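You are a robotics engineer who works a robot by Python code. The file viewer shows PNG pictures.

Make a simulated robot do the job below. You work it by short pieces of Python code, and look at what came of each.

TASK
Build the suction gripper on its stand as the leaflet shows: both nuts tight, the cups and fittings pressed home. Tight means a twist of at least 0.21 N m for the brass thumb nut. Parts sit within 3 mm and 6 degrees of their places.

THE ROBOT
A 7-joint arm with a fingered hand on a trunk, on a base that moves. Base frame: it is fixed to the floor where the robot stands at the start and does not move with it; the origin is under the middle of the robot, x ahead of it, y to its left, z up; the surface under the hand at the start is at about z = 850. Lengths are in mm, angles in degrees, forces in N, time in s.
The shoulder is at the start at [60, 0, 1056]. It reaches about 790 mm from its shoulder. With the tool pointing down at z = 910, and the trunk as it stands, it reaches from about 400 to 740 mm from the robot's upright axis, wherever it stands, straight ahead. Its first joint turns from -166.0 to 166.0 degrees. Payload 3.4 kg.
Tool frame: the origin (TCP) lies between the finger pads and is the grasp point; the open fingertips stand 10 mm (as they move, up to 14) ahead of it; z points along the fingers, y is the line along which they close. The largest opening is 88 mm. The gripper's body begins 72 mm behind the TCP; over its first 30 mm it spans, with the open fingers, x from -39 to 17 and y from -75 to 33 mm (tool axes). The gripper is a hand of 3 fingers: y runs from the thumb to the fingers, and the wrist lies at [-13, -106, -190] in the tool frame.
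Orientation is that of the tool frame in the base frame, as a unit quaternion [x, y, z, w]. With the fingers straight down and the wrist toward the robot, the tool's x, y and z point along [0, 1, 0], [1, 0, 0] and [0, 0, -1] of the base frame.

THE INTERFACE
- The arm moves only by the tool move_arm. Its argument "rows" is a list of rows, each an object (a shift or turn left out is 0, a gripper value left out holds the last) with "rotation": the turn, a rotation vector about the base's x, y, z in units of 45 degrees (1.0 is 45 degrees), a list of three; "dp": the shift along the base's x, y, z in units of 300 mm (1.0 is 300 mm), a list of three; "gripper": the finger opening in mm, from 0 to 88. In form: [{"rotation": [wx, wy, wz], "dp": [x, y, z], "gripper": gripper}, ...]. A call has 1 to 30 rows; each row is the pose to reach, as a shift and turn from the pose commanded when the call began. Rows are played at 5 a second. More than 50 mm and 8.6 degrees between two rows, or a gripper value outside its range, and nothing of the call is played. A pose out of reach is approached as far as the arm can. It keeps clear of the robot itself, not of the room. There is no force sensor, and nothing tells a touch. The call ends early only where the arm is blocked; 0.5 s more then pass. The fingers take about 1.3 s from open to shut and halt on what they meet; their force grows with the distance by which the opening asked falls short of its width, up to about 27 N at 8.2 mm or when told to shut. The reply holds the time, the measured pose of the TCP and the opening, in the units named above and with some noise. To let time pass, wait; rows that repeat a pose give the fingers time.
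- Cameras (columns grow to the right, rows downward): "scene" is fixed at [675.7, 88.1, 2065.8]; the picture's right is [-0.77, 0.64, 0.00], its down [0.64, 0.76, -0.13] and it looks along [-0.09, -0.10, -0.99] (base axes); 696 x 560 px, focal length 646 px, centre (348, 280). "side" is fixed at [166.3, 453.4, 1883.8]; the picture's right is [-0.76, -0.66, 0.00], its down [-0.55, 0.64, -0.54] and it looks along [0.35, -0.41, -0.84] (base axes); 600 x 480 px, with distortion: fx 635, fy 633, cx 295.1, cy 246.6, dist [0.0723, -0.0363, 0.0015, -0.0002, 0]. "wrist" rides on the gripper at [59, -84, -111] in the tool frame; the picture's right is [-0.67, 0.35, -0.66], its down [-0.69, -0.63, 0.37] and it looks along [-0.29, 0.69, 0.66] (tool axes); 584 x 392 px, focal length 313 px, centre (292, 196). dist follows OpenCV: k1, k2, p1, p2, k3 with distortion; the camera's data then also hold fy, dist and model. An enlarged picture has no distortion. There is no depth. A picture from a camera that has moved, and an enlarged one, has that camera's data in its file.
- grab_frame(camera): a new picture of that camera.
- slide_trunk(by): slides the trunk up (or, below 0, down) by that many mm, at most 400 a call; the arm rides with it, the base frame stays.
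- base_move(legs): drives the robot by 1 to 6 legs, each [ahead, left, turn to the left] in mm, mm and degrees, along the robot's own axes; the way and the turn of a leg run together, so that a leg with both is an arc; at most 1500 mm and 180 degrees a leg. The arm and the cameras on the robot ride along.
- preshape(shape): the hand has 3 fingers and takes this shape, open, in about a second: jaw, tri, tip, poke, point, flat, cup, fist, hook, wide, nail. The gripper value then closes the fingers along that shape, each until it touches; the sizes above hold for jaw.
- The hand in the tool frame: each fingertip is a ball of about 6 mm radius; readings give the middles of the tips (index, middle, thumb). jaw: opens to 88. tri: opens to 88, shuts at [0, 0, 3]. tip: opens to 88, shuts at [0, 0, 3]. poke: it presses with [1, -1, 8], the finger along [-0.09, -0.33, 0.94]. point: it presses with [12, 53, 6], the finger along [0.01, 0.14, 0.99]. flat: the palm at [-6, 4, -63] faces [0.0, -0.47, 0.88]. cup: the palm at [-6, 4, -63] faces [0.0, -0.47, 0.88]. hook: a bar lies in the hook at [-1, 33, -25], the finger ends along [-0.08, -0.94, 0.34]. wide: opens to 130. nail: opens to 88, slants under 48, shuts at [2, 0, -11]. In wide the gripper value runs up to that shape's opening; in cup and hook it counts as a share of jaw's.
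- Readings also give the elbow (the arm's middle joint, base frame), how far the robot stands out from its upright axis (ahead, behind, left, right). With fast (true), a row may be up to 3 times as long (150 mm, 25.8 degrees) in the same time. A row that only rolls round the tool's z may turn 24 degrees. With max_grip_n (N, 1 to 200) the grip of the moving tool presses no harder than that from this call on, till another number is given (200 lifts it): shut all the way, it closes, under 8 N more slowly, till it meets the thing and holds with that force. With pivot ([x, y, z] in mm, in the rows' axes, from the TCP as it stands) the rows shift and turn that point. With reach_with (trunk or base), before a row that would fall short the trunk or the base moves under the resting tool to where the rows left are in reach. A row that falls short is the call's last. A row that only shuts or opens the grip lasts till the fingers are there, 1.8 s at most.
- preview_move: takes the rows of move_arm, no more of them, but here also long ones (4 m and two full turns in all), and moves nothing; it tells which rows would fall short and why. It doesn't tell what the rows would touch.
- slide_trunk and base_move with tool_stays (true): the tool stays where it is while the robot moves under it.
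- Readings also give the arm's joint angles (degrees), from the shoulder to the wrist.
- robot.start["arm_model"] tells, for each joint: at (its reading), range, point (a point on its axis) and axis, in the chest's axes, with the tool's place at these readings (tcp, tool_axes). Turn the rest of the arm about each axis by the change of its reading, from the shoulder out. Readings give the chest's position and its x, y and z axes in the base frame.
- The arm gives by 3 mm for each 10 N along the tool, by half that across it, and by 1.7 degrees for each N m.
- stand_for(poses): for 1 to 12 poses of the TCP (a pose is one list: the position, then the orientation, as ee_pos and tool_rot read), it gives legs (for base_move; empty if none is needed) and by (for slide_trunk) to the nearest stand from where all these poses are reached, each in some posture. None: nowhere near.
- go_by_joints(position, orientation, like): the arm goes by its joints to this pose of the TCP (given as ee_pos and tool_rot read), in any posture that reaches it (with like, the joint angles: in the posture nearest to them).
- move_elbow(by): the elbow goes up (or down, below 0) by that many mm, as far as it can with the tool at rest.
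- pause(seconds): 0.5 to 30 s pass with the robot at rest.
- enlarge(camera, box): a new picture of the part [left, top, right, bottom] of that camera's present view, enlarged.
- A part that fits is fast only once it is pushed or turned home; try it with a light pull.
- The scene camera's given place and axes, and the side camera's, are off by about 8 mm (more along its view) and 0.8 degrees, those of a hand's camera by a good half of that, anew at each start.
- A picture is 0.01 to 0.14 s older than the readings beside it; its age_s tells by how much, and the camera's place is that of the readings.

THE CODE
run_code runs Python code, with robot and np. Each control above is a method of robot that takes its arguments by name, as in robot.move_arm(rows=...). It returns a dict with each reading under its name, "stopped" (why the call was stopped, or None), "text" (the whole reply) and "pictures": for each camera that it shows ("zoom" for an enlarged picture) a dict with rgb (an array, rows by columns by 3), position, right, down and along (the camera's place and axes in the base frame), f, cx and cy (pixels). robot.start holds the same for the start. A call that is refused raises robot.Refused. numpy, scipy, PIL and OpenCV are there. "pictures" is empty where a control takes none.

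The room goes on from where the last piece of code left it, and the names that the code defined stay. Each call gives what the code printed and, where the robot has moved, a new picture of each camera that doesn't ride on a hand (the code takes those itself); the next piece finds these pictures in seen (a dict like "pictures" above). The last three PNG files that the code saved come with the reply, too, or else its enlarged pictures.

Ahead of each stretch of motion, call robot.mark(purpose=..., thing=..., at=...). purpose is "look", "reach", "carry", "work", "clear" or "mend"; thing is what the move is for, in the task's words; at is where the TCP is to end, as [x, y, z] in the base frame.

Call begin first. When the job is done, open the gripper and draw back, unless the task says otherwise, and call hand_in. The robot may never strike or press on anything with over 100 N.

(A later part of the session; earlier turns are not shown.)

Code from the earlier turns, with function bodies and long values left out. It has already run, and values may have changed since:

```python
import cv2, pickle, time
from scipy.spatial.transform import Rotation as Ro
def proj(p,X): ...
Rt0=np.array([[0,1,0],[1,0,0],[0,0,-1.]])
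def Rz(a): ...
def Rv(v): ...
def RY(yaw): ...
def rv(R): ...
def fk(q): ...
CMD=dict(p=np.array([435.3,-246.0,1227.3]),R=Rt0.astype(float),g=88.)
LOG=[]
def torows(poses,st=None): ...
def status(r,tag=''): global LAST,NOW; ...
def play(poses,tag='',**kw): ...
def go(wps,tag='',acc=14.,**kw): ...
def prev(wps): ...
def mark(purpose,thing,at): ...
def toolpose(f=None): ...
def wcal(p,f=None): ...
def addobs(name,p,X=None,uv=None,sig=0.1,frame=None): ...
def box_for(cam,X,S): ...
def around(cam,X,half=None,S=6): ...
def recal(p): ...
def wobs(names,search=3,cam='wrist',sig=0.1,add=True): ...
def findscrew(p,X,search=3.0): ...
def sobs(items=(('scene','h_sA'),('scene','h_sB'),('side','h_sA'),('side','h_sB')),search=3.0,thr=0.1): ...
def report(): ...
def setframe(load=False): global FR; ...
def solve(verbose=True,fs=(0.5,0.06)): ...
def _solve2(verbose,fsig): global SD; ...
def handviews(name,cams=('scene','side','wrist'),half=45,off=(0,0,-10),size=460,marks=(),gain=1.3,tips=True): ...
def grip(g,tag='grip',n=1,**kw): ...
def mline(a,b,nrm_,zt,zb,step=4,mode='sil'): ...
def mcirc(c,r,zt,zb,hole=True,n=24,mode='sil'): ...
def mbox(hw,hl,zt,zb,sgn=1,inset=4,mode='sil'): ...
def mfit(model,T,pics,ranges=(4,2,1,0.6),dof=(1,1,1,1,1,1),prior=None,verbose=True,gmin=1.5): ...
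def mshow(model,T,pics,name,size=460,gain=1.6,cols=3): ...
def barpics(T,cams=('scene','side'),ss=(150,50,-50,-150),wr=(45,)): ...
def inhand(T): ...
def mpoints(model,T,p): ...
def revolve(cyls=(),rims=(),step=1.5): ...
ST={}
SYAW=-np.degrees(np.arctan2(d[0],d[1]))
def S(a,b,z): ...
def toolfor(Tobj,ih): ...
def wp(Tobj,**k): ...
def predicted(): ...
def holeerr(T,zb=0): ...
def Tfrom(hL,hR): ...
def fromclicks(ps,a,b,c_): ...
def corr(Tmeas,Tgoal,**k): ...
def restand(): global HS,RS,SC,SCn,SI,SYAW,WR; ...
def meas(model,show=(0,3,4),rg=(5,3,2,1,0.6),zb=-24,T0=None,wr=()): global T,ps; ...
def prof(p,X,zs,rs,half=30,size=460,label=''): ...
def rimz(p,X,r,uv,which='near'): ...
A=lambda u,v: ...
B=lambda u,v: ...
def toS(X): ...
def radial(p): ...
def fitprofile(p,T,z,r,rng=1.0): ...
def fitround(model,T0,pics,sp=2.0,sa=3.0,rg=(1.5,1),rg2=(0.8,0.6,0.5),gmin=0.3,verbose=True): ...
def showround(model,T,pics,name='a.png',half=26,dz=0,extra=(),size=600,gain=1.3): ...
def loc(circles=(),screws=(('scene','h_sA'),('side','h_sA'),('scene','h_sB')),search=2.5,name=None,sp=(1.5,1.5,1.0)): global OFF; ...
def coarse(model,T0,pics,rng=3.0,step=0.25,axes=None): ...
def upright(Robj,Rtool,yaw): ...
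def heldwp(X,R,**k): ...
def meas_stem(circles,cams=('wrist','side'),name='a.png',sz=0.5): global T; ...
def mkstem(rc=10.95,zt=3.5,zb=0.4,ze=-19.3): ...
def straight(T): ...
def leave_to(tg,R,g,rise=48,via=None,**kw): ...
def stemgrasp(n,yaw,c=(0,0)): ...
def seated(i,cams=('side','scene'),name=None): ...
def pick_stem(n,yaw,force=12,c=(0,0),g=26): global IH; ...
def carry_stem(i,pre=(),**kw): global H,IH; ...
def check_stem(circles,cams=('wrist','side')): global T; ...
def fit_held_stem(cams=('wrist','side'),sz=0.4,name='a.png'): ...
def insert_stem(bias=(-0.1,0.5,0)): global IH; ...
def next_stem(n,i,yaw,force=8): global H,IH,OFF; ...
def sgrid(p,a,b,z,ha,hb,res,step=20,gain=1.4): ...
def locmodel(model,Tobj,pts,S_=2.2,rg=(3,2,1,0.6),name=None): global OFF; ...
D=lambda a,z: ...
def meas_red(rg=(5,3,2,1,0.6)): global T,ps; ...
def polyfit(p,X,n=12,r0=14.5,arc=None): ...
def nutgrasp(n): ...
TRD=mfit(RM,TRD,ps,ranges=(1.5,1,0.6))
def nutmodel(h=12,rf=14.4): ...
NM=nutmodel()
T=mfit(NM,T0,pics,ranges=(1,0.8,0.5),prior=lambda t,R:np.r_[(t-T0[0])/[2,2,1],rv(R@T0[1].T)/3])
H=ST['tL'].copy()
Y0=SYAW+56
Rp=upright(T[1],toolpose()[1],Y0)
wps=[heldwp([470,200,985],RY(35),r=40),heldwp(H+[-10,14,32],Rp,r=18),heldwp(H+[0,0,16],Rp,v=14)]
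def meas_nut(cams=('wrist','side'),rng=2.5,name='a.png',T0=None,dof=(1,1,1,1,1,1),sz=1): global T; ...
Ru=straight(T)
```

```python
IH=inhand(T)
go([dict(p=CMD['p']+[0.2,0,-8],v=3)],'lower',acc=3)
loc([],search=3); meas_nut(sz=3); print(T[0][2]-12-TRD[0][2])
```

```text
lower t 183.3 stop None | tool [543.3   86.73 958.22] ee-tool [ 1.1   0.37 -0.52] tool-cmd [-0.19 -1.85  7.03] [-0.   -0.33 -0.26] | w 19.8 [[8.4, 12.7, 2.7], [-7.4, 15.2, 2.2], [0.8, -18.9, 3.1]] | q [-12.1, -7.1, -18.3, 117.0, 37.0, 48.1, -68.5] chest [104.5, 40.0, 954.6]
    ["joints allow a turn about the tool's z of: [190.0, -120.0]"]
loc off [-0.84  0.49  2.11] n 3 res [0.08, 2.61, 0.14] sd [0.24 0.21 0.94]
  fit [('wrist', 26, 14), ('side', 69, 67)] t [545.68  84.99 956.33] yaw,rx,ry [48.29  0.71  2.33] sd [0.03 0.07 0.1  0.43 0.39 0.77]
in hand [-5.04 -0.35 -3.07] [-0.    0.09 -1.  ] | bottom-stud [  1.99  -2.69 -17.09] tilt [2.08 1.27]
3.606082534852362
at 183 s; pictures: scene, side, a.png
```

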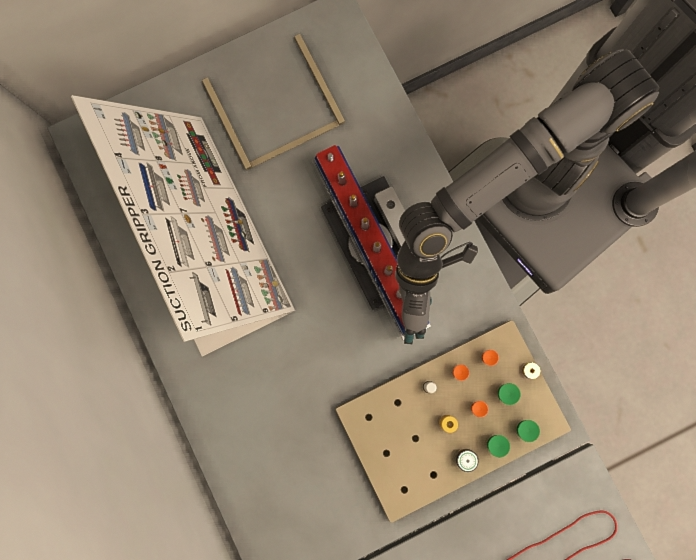

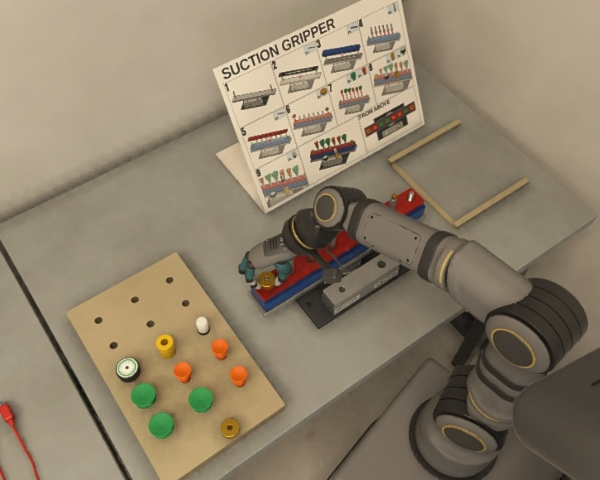

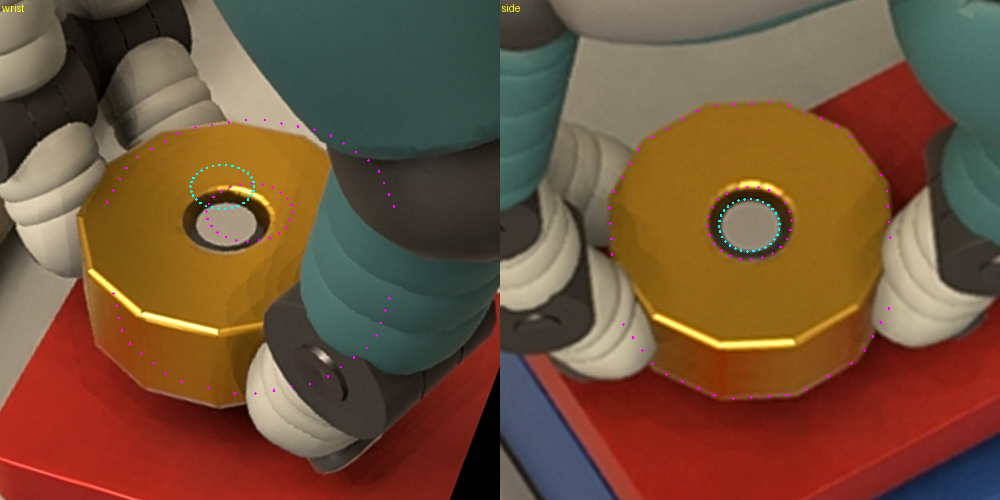

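```python
def nut_on_stud(z0,yaw0=None,cams=('side',),name=None,zr=3.0):
    """height of the nut's top and its turn (mod 30) on the stud H, from the fixed cameras"""
    pics=[around(c,[H[0],H[1],z0]) for c in cams]; best=None
    for p in pics: p['sq']=cv2.GaussianBlur(np.sqrt(p['rgb'].astype(np.float32)+6)*16,(0,0),0.8)
    G=[(np.linalg.norm(np.stack([cv2.Sobel(cv2.GaussianBlur(p['sq'],(0,0),1),cv2.CV_32F,*a) for a in ((1,0),(0,1))],-1).reshape(p['sq'].shape[:2]+(-1,)),axis=-1)) for p in pics]
    for y in np.arange(0,30,3.):
        for z in np.arange(z0-zr,z0+zr,0.3):
            Tq=(np.array([H[0],H[1],z]),Rz(y)); s=0
            for p,g in zip(pics,G):
                P,_=mpoints(NM2,Tq,p); uv=(proj(p,Tq[0]+P@Tq[1].T)-0.5).astype(np.float32); s+=np.sqrt(cv2.remap(g,uv[None,:,0],uv[None,:,1],cv2.INTER_LINEAR)).mean()
            if best is None or s>best[0]: best=(s,Tq)
    T0=best[1]; Tn=mfit(NM2,T0,pics,ranges=(0.8,0.5),dof=(1,1,1,0,0,1),prior=lambda t,R:(t-T0[0])[:2]/0.15,verbose=False)
    if name: showround(NM2,Tn,pics,name,half=24,dz=-4,size=400)
    return Tn[0][2],Ro.from_matrix(Tn[1]).as_euler('ZXY',degrees=True)[0]%30,Tn[0][:2]-H[:2]
NM2=NM
print(nut_on_stud(961,name='b.png'))
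def turnposes(axis,deg,dz,step=8.0,acc=3.0,dz0=0):
    """poses that turn the commanded pose about the vertical through axis"""
    s=np.linspace(0,abs(deg),400); v=np.minimum(step,np.sqrt(1+2*acc*np.minimum(s,abs(deg)-s))); Tt=np.r_[0,np.cumsum(np.diff(s)/v[1:])]; n=int(np.ceil(Tt[-1])); a=np.interp(np.arange(1,n+1)/n*Tt[-1],Tt,s)
    c=np.array([axis[0],axis[1],0.]); out=[]
    for k,x in enumerate(a):
        Q=Rz(np.sign(deg)*x); out.append(dict(p=c+Q@(CMD['p']-c)+[0,0,dz*x/abs(deg)+dz0*min(1,(k+1)/2)],R=Q@CMD['R'],g=CMD['g']))
    return out
mark('work','brass thumb nut',[H[0],H[1],955])
OFF=np.array([-0.4,0.2,1.0])
pl=turnposes(H-OFF,-108,-0.5,dz0=4.0); print(len(pl),robot.preview_move(rows=torows(pl))['text'].split('\n')[0])
play(pl,'turn1'); OFF=np.array([-0.4,0.2,3.0]); loc([],search=3.5,sp=(1.5,1.5,2))
print(nut_on_stud(961,name='a.png',cams=('side',))); hv=handviews('c.png',half=50,off=(0,0,-20),size=500,tips=False)
```

```text
(np.float64(962.2602149553854), np.float64(18.48208188866263), array([-0.17, -0.1 ]))
16 every row is in reach
turn1 t 186.8 stop None | tool [545.41  87.24 959.34] ee-tool [ 2.29 -2.64 -1.74] tool-cmd [0.41 0.3  4.65] [-0.04 -0.53  0.22] | w 19.9 [[8.4, 12.7, 2.7], [-8.5, 14.9, 2.4], [0.8, -18.9, 3.1]] | q [21.8, 3.7, 47.3, 106.9, -44.0, 75.6, 104.6] chest [105.2, 40.0, 954.4]
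    ["joints allow a turn about the tool's z of: [80.0, -230.0]"]
loc off [-0.65  0.16 -2.85] n 3 res [0.25, 0.58, 0.13] sd [0.2  0.19 0.63]
(np.float64(959.4141615740717), np.float64(10.275980932511423), array([0.03, 0.03]))
at 187 s; pictures: scene, side, b.png, a.png, c.png
```

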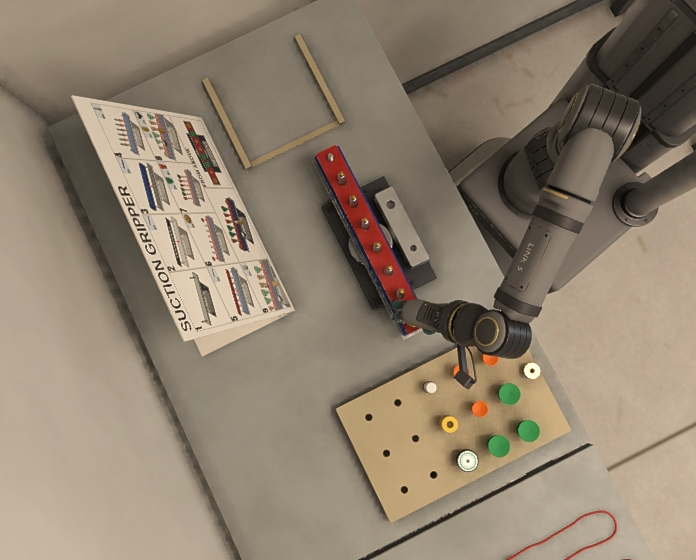

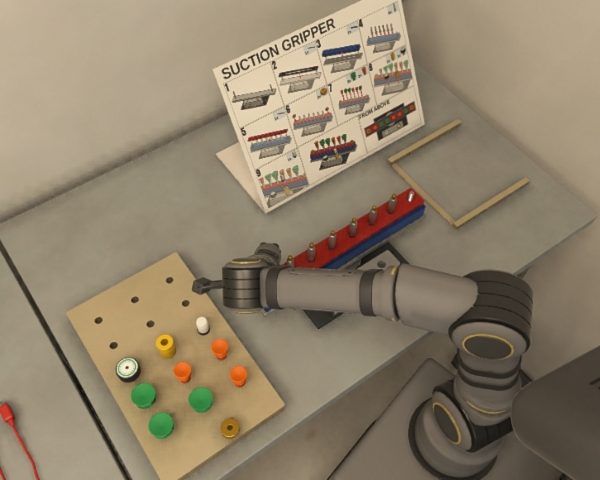

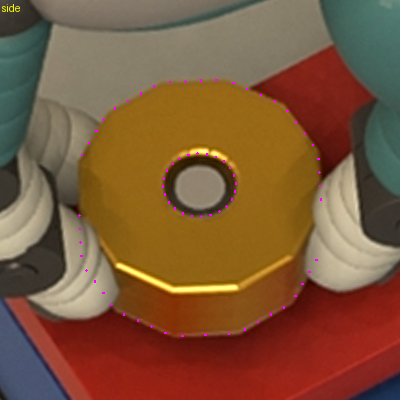

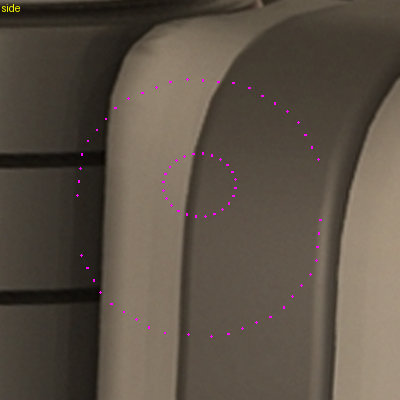

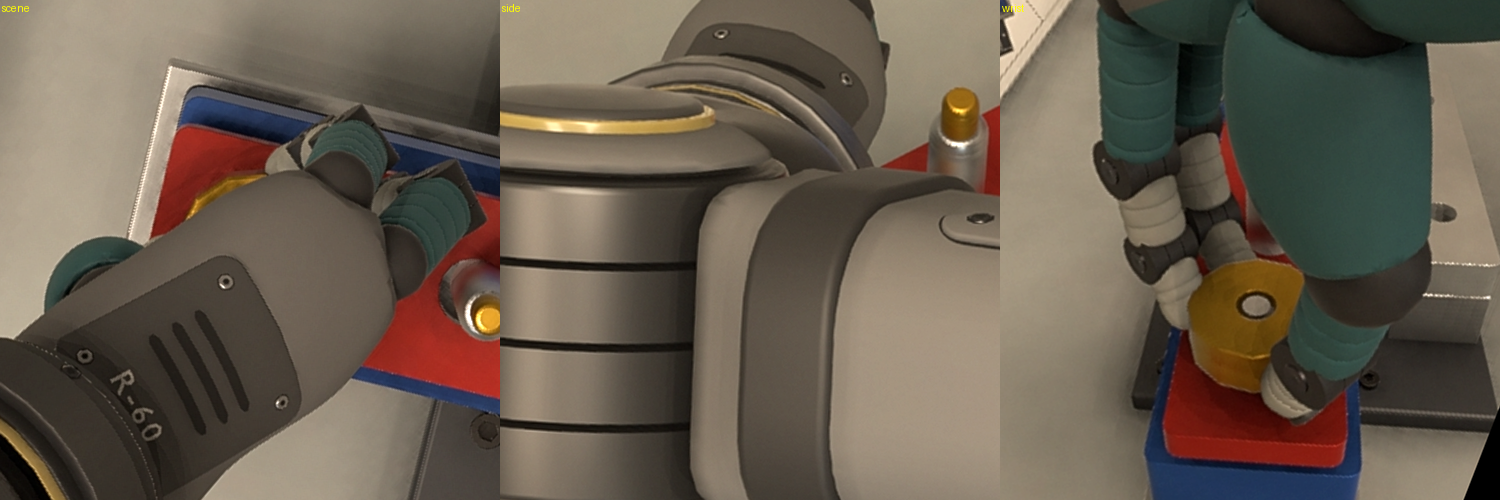

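```python
def nut_state(z0,name='a.png',off0=None,zr=2.5):
    """locates the hand by the stud's tip and screws, then the nut's height and turn in the wrist picture"""
    global OFF
    r=LOG[-1]
    if off0 is None: OFF=np.r_[np.clip(((r['ee']+r['cam'])/2-r['cmd'])[:2],-1,1)*0.5,((r['ee']+r['cam'])/2-r['cmd'])[2]]
    loc([(H,3.0)],screws=(('scene','h_sA'),('scene','h_sB')),search=3.0,sp=(2,2,1.5),name='b.png')
    z,y,d=nut_on_stud(z0,cams=('wrist',),name=name,zr=zr); t,R=toolpose()
    yt=Ro.from_matrix(R@Rt0).as_euler('ZXY',degrees=True)
    print('nut top %.2f gap %.2f turn %.1f'%(z,z-12-TRD[0][2],y),d,'| tool yaw',yt,'nut in tool',R.T@(np.r_[H[:2],z]-t))
    return z,y
nut_state(962)
```

```text
loc off [0.36 0.11 3.14] n 3 res [0.02, 0.06, 0.14] sd [0.1  0.21 0.25]
nut top 962.29 gap 9.56 turn 3.4 [0.03 0.14] | tool yaw [-65.44   0.94  -2.59] nut in tool [-1.7  -1.   -4.53]
at 187 s; pictures: b.png, a.png
```

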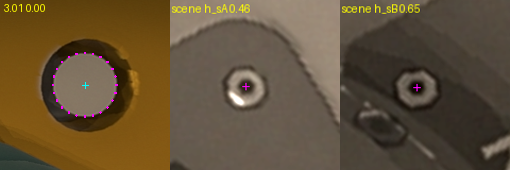

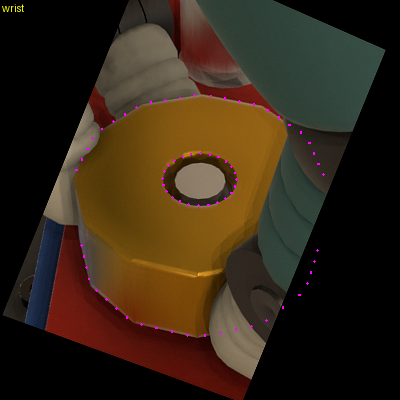

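```python
YA,YB=SYAW+60,SYAW-54
OFF0=np.array([-0.2,0.2,0.6])
def rollposes(y0,y1,p0,p1,step,acc,g):
    deg=y1-y0; s=np.linspace(0,abs(deg),400); v=np.minimum(step,np.sqrt(4+2*acc*np.minimum(s,abs(deg)-s))); Tt=np.r_[0,np.cumsum(np.diff(s)/v[1:])]; n=int(np.ceil(Tt[-1])); a=np.interp(np.arange(1,n+1)/n*Tt[-1],Tt,s)/abs(deg)
    return [dict(p=p0+(p1-p0)*x,R=RY(y0+deg*x),g=g) for x in a]
ztop=962.3
pg=np.array([H[0],H[1],ztop-1.8])-OFF0
grip(37,'open')
go([dict(p=pg,R=RY(YA))],'back')
print(nut_on_stud(962,name='c.png')); nut_state(962.2)
```

```text
open t 188.2 stop None | tool [545.3   86.46 956.24] ee-tool [ 0.6  -0.66 -0.44] tool-cmd [ 0.3  -0.48  1.54] [-0.18 -0.41  0.22] | w 35.7 [[7.3, 23.9, 2.8], [-7.0, 23.7, 3.1], [-0.1, -26.1, 3.0]] | q [21.7, 3.9, 47.4, 107.2, -44.1, 75.7, 104.9] chest [105.1, 40.1, 954.4]
    ["joints allow a turn about the tool's z of: [80.0, -230.0]"]
back t 192.4 stop None | tool [543.87  84.35 961.71] ee-tool [ 1.63  0.75 -0.91] tool-cmd [ 0.42 -2.86  1.81] [ 0.03 -0.12  0.15] | w 35.7 [[7.3, 23.9, 2.8], [-7.0, 23.7, 3.1], [-0.1, -26.1, 3.0]] | q [-5.8, -4.8, -12.6, 113.3, 36.0, 53.1, -70.9] chest [104.5, 39.7, 954.6]
    ["joints allow a turn about the tool's z of: [180.0, -110.0]"]
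(np.float64(961.9022519850057), np.float64(3.651287512264483), array([-0.19, -0.08]))
loc off [ 0.26 -0.06  1.52] n 3 res [0.07, 0.26, 0.85] sd [0.2  0.11 0.26]
nut top 962.25 gap 9.52 turn 3.7 [-0.12 -0.05] | tool yaw [46.43 -0.06 -0.1 ] nut in tool [ 0.51 -0.13 -0.83]
at 192 s; pictures: scene, side, c.png, b.png, a.png
```

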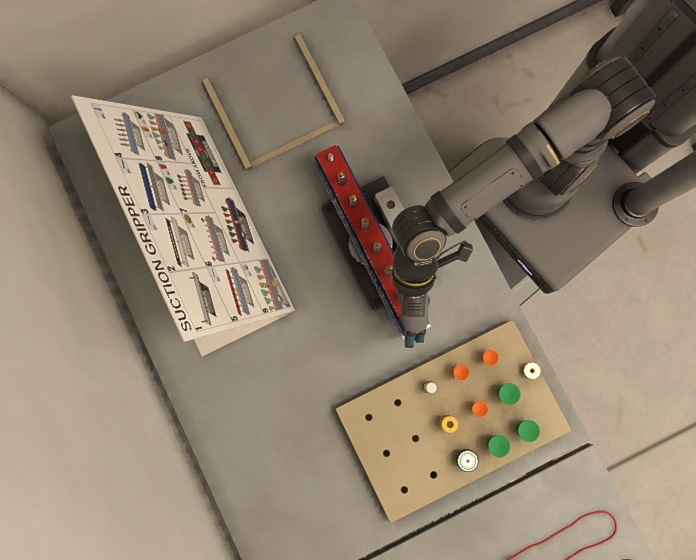

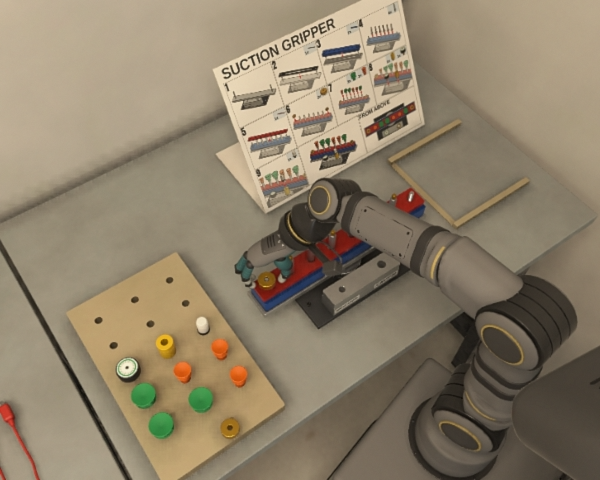

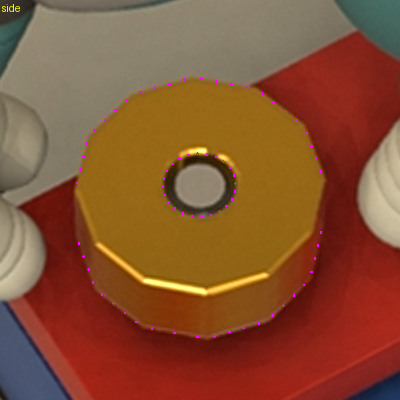

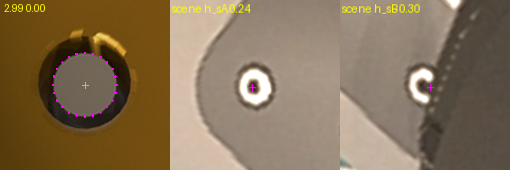

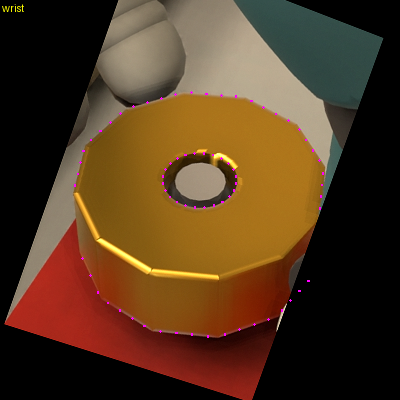

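```python
grip(0,max_grip_n=12)
pl=rollposes(YA,YB,CMD['p'].copy(),CMD['p']+[0,0,-1.0],16,6,0); print(len(pl))
try: play(pl,'turn2')
except robot.Refused as e: print('refused',e)
nut_state(961.8)
```

```text
grip t 193.6 stop None | tool [543.65  84.12 961.46] ee-tool [ 1.75  0.68 -0.86] tool-cmd [ 0.2  -3.09  1.56] [ 0.03 -0.14  0.08] | w 21.6 [[7.2, 16.8, 4.4], [-7.3, 17.1, 3.1], [-0.3, -17.6, 2.8]] | q [-5.8, -4.9, -12.6, 113.5, 36.0, 52.9, -70.9] chest [104.7, 39.6, 954.6]
    ["joints allow a turn about the tool's z of: [180.0, -110.0]"]
10
turn2 t 196.3 stop None | tool [542.39  87.21 959.84] ee-tool [ 0.51 -2.91  1.76] tool-cmd [-1.07 -0.    0.94] [-0.2  -0.29  0.27] | w 20.6 [[8.0, 16.0, 3.1], [-8.6, 16.0, 2.9], [-0.3, -17.6, 2.8]] | q [18.5, 4.0, 43.2, 105.2, -41.2, 77.3, 103.6] chest [104.6, 39.6, 954.6]
    ["joints allow a turn about the tool's z of: [70.0, -220.0]"]
loc off [-1.49  0.06  1.57] n 3 res [0.02, 0.12, 0.12] sd [0.1  0.21 0.27]
nut top 961.92 gap 9.20 turn 11.8 [0.02 0.16] | tool yaw [-67.45   0.2   -0.3 ] nut in tool [ 1.25  0.37 -1.45]
at 196 s; pictures: scene, side, b.png, a.png
```

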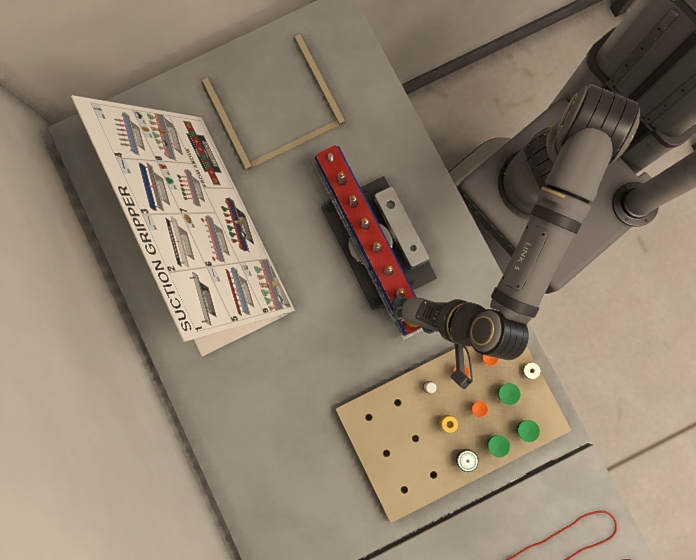

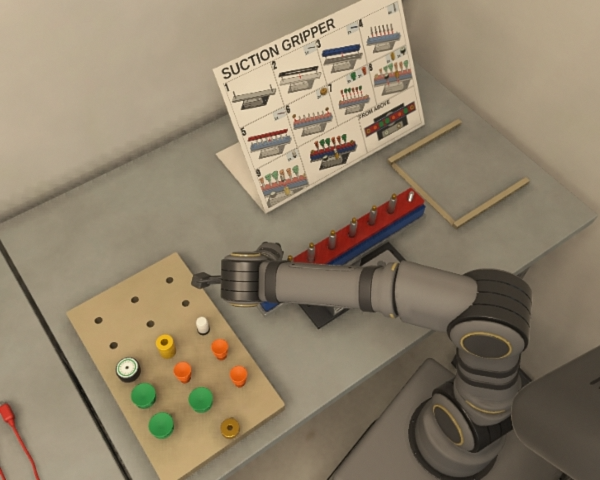

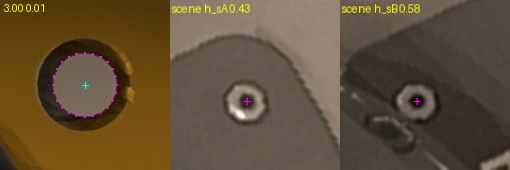

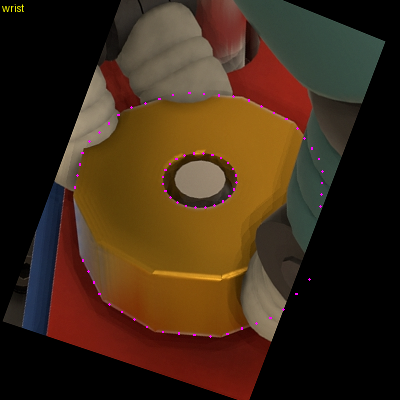

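```python
mark('reach','brass thumb nut',H+[0,0,0])
grip(37,'open')
YP=-62.; Rq=RY(YP); PT=np.array([12,53,6.])
a0=np.radians(YP+180)   # start on the side where the hand is
st=np.array([H[0]+25*np.cos(a0),H[1]+25*np.sin(a0),957.])
tg=st-Rq@PT+[0,0,24]; p0=CMD['p'].copy(); mark('reach','brass thumb nut',st-Rq@PT)
wps=[dict(p=p0+[0,0,24],v=14,r=10),dict(p=tg,R=Rq,v=30)]
prev(wps); go(wps,'aside',max_grip_n=200)
r=robot.preshape(shape='point'); CMD['g']=88.; status(r,'point')
OFF=np.array([0,0,0.8]); loc([],search=3.5,name='b.png')
hv=handviews('a.png',half=70,off=(0,20,-25),size=600,gain=1.4)
```

```text
open t 197.6 stop None | tool [543.05  87.09 960.22] ee-tool [ 0.35 -1.19 -0.02] tool-cmd [-0.4  -0.12  1.32] [-0.24 -0.24  0.14] | w 35.9 [[7.9, 23.7, 3.7], [-8.0, 24.8, 2.7], [0.9, -24.6, 1.3]] | q [18.4, 4.2, 43.2, 105.1, -41.3, 77.4, 103.8] chest [104.6, 39.9, 954.6]
    ["joints allow a turn about the tool's z of: [70.0, -220.0]"]
7 rows; every row is in reach
aside t 199.6 stop None | tool [495.15 150.44 986.78] ee-tool [ 1.95 -0.44  0.22] tool-cmd [-0.89 -0.21 -0.22] [ 0.19  0.07 -0.15] | w 35.9 [[7.9, 23.7, 3.7], [-8.0, 24.8, 2.7], [0.9, -24.6, 1.3]] | q [13.0, -3.1, 47.5, 105.7, -34.6, 82.7, 102.9] chest [104.5, 39.9, 954.6]
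    ["joints allow a turn about the tool's z of: [50.0, -220.0]"]
point t 201.2 stop None | tool [494.61 150.35 986.97] ee-tool [ 0.79 -0.75  1.23] tool-cmd [-1.43 -0.3  -0.03] [ 0.2   0.09 -0.15] | w 0.0 [[12.4, 54.5, -1.5], [-7.8, -6.6, -45.9], [15.4, 26.8, -22.1]] | q [13.0, -3.2, 47.4, 105.7, -34.5, 82.7, 102.8] chest [104.5, 39.9, 954.6]
loc off [-1.4   0.83  0.94] n 2 res [0.03, 0.04] sd [0.27 0.23 0.99]
at 201 s; pictures: scene, side, b.png, a.png
```

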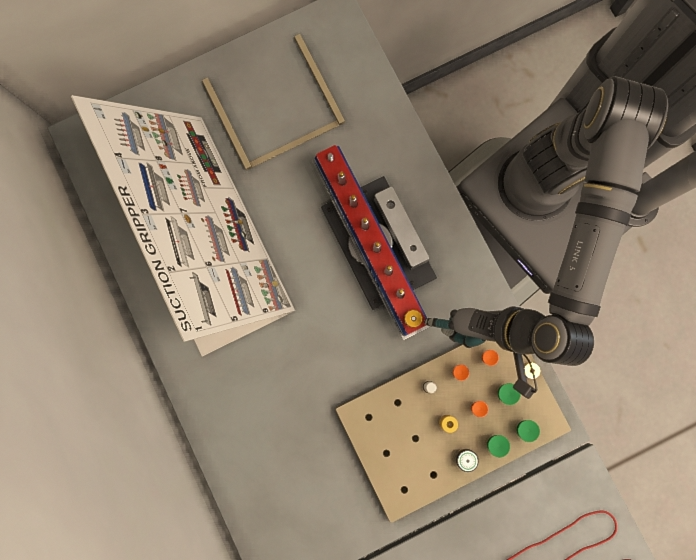

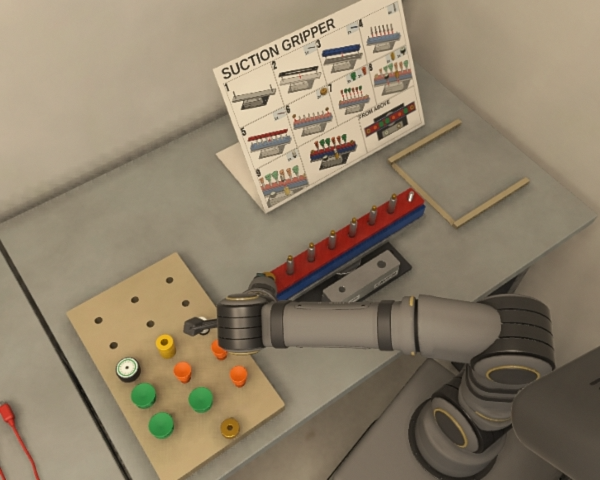

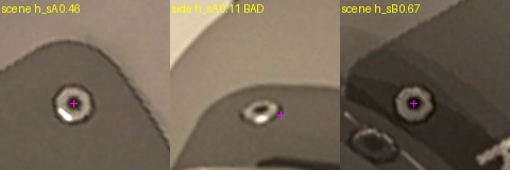

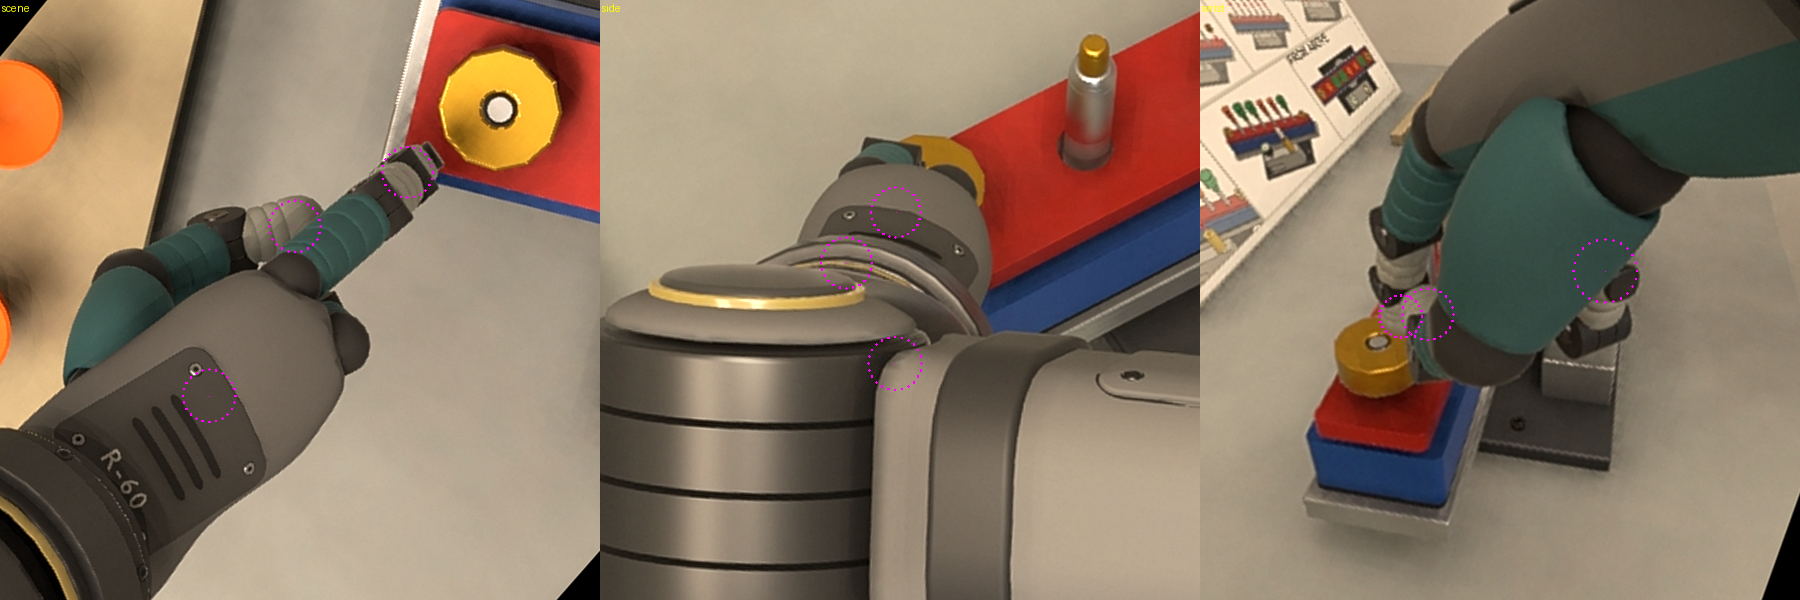

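```python
PT=np.array([12.4,54.5,-1.5])
def pointR(yaw,tilt=10): return RY(yaw)@Rv([tilt,0,0])
Rq=pointR(YP); print('thumb over index',(Rq@(np.array([15.4,26.8,-22.1])-PT)))
def tipat(a,r,z,Rq): return np.array([H[0]+r*np.cos(a),H[1]+r*np.sin(a),z])-Rq@PT-OFF
def orbit(a0,turns,z0,z1,Rq,Rc=19.,n=12,r_in=None,r_out=None):
    N=int(round(turns*n)); out=[]
    for k in range(1,N+1):
        a=a0-2*np.pi*k/n; r=Rc
        if r_in and k==1: r=(r_in+Rc)/2
        if r_out and k==N: r=r_out
        out.append(dict(p=tipat(a,r,z0+(z1-z0)*k/N,Rq),R=Rq,g=CMD['g']))
    return out,a0-2*np.pi*N/n
OFF=np.array([-0.8,0.4,1.0])
go([dict(p=tipat(a0,25,968,Rq),R=Rq,v=20,r=5),dict(p=tipat(a0,24,957.3,Rq),v=10)],'tip down')
mark('work','brass thumb nut',tipat(a0,19,954,Rq))
pl,a1=orbit(a0,2,957.3,954.3,Rq,r_in=24)
txt=robot.preview_move(rows=torows(pl))['text'].split('\n')[0]; print(txt)
if 'every row' in txt: play(pl,'spin')
loc([(H,3.0)],screws=(('scene','h_sA'),('scene','h_sB')),search=3,name='b.png')
print(nut_on_stud(960,cams=('wrist',),name='c.png',zr=3)); hv=handviews('a.png',half=35,off=(12,50,-5),size=500,gain=1.4)
```

```text
thumb over index [-8.48 22.34 25.1 ]
tip down t 202.9 stop None | tool [495.89 149.08 965.31] ee-tool [ 0.51 -0.98 -1.21] tool-cmd [-0.63 -0.92  1.02] [-0.07  0.01 -0.13] | w 80.7 [[11.1, 51.3, 0.7], [-8.4, -6.0, -49.1], [15.0, 25.9, -22.3]] | q [15.0, -3.6, 43.4, 107.5, -25.4, 76.6, 96.7] chest [104.5, 39.9, 954.6]
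    ["joints allow a turn about the tool's z of: [70.0, -220.0]"]
every row is in reach
spin t 208.2 stop None | tool [499.36 145.11 962.84] ee-tool [ 0.64 -1.11 -0.74] tool-cmd [ 0.5  -0.48  1.55] [-0.19 -0.1  -0.11] | w 0.0 [[12.2, 51.9, 0.7], [-8.4, -6.0, -49.1], [15.0, 25.9, -22.3]] | q [21.9, -3.8, 49.2, 107.8, -25.1, 75.8, 95.8] chest [105.3, 41.1, 953.9]
    ["joints allow a turn about the tool's z of: [70.0, -230.0]"]
loc off [-0.88 -0.07  0.7 ] n 3 res [0.04, 0.17, 0.24] sd [0.1  0.2  0.21]
(np.float64(961.1651990215939), np.float64(2.001958395371233), array([-0.08, -0.  ]))
at 208 s; pictures: scene, side, b.png, c.png, a.png
```

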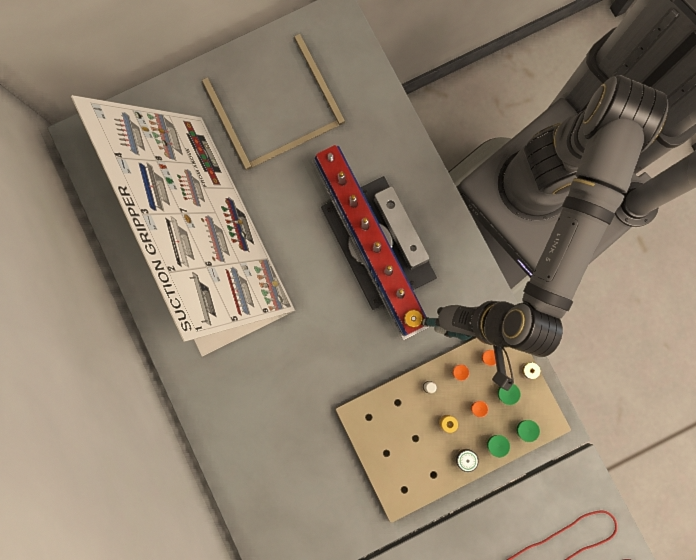

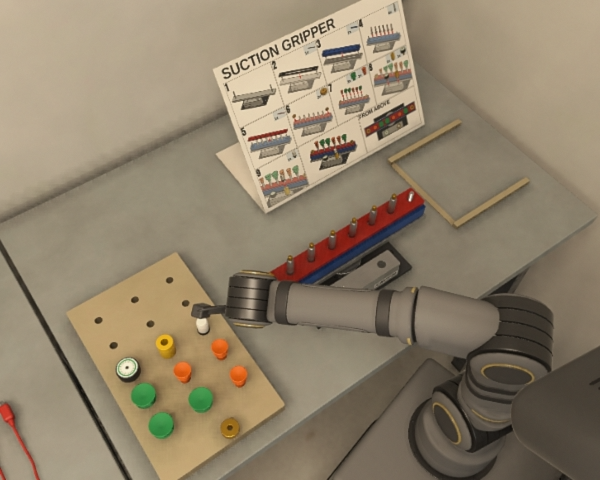

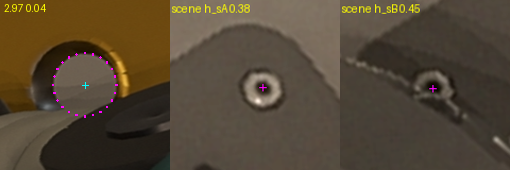

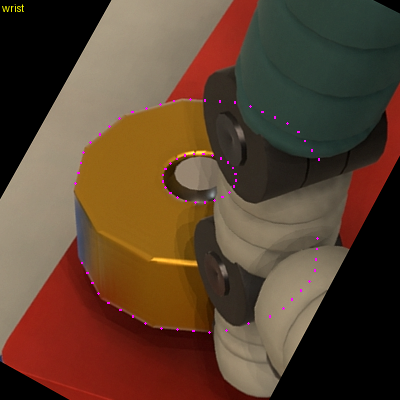

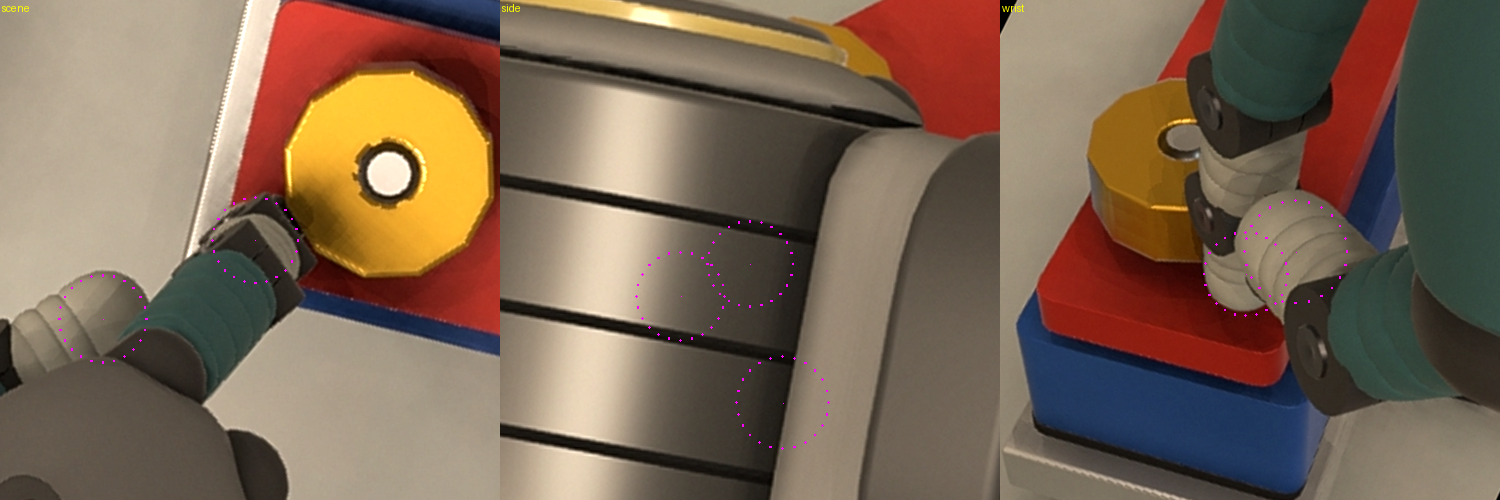

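```python
import inspect
r=LAST
z,y=nut_state(961.2,name='a.png')
handviews('c.png',half=60,off=(12,40,-10),size=600)
t,R=toolpose(); tip=t+R@NOW['tips'][0]; print(tip, tip-H, np.linalg.norm((tip-H)[:2]))
```

```text
loc off [-0.87 -0.08  0.71] n 3 res [0.04, 0.21, 0.22] sd [0.1  0.2  0.21]
nut top 961.18 gap 8.45 turn 2.1 [-0.08  0.  ] | tool yaw [-62.11   0.     9.78] nut in tool [ 12.82  71.6  -11.52]
[532.65 106.12 952.49] [-10.61  18.71  -8.95] 21.5031017184441
at 208 s; pictures: b.png, a.png, c.png
```

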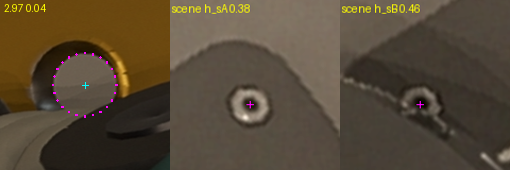

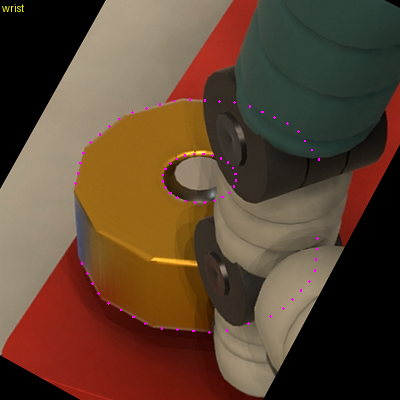

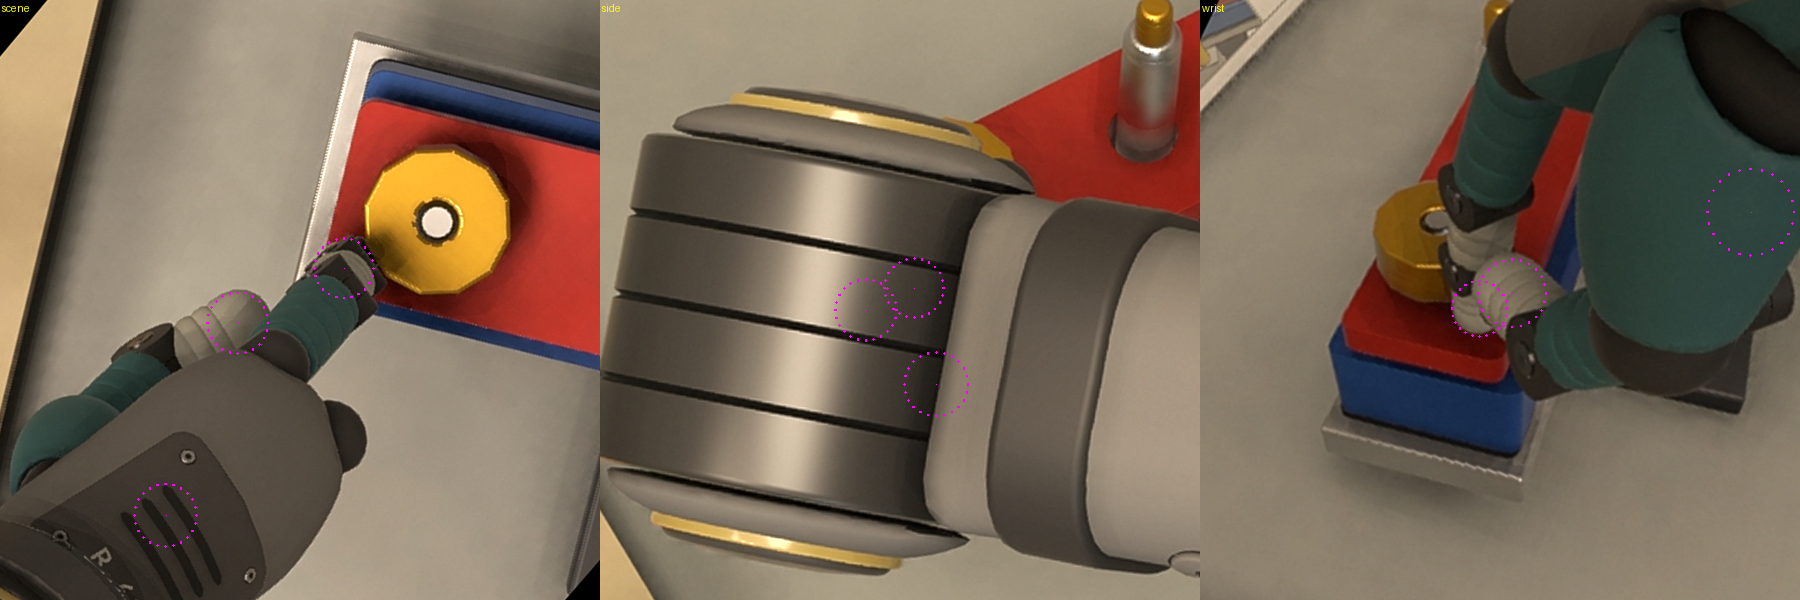

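```python
PT=np.array([12.0,51.7,0.7]); Rq=pointR(YP)
poses,a1=orbit(a0,2,955.0,953.0,Rq,Rc=18.0,n=12,r_in=21)
mark('work','brass thumb nut (spin down on the left stud)',poses[-1]['p'])
r=play(poses,'spin'); a0=a1%(2*np.pi)
z,y=nut_state(959.3,name='a.png',zr=2.6)
t,R=toolpose(); tip=t+R@NOW['tips'][0]; print(tip, tip-H, np.linalg.norm((tip-H)[:2]))
```

```text
spin t 213.6 stop None | tool [501.27 142.49 961.7 ] ee-tool [0.73 0.01 0.4 ] tool-cmd [ 0.04 -0.1  -0.26] [-0.14 -0.03 -0.07] | w 0.0 [[13.2, 49.5, 0.6], [-8.4, -6.0, -49.1], [15.0, 25.9, -22.3]] | q [22.6, -3.7, 49.4, 107.7, -25.2, 75.6, 95.5] chest [105.2, 41.2, 953.9]
    ["joints allow a turn about the tool's z of: [70.0, -220.0]"]
loc off [-1.69  0.9   0.16] n 2 res [0.03, 0.05] sd [0.32 0.23 1.48]
nut top 960.79 gap 8.06 turn 0.3 [-0.17 -0.06] | tool yaw [-62.07  -0.04   9.86] nut in tool [ 12.34  69.22 -10.69]
[534.   106.68 953.05] [-9.25 19.27 -8.39] 21.37761087269196
at 214 s; pictures: scene, side, b.png, a.png
```

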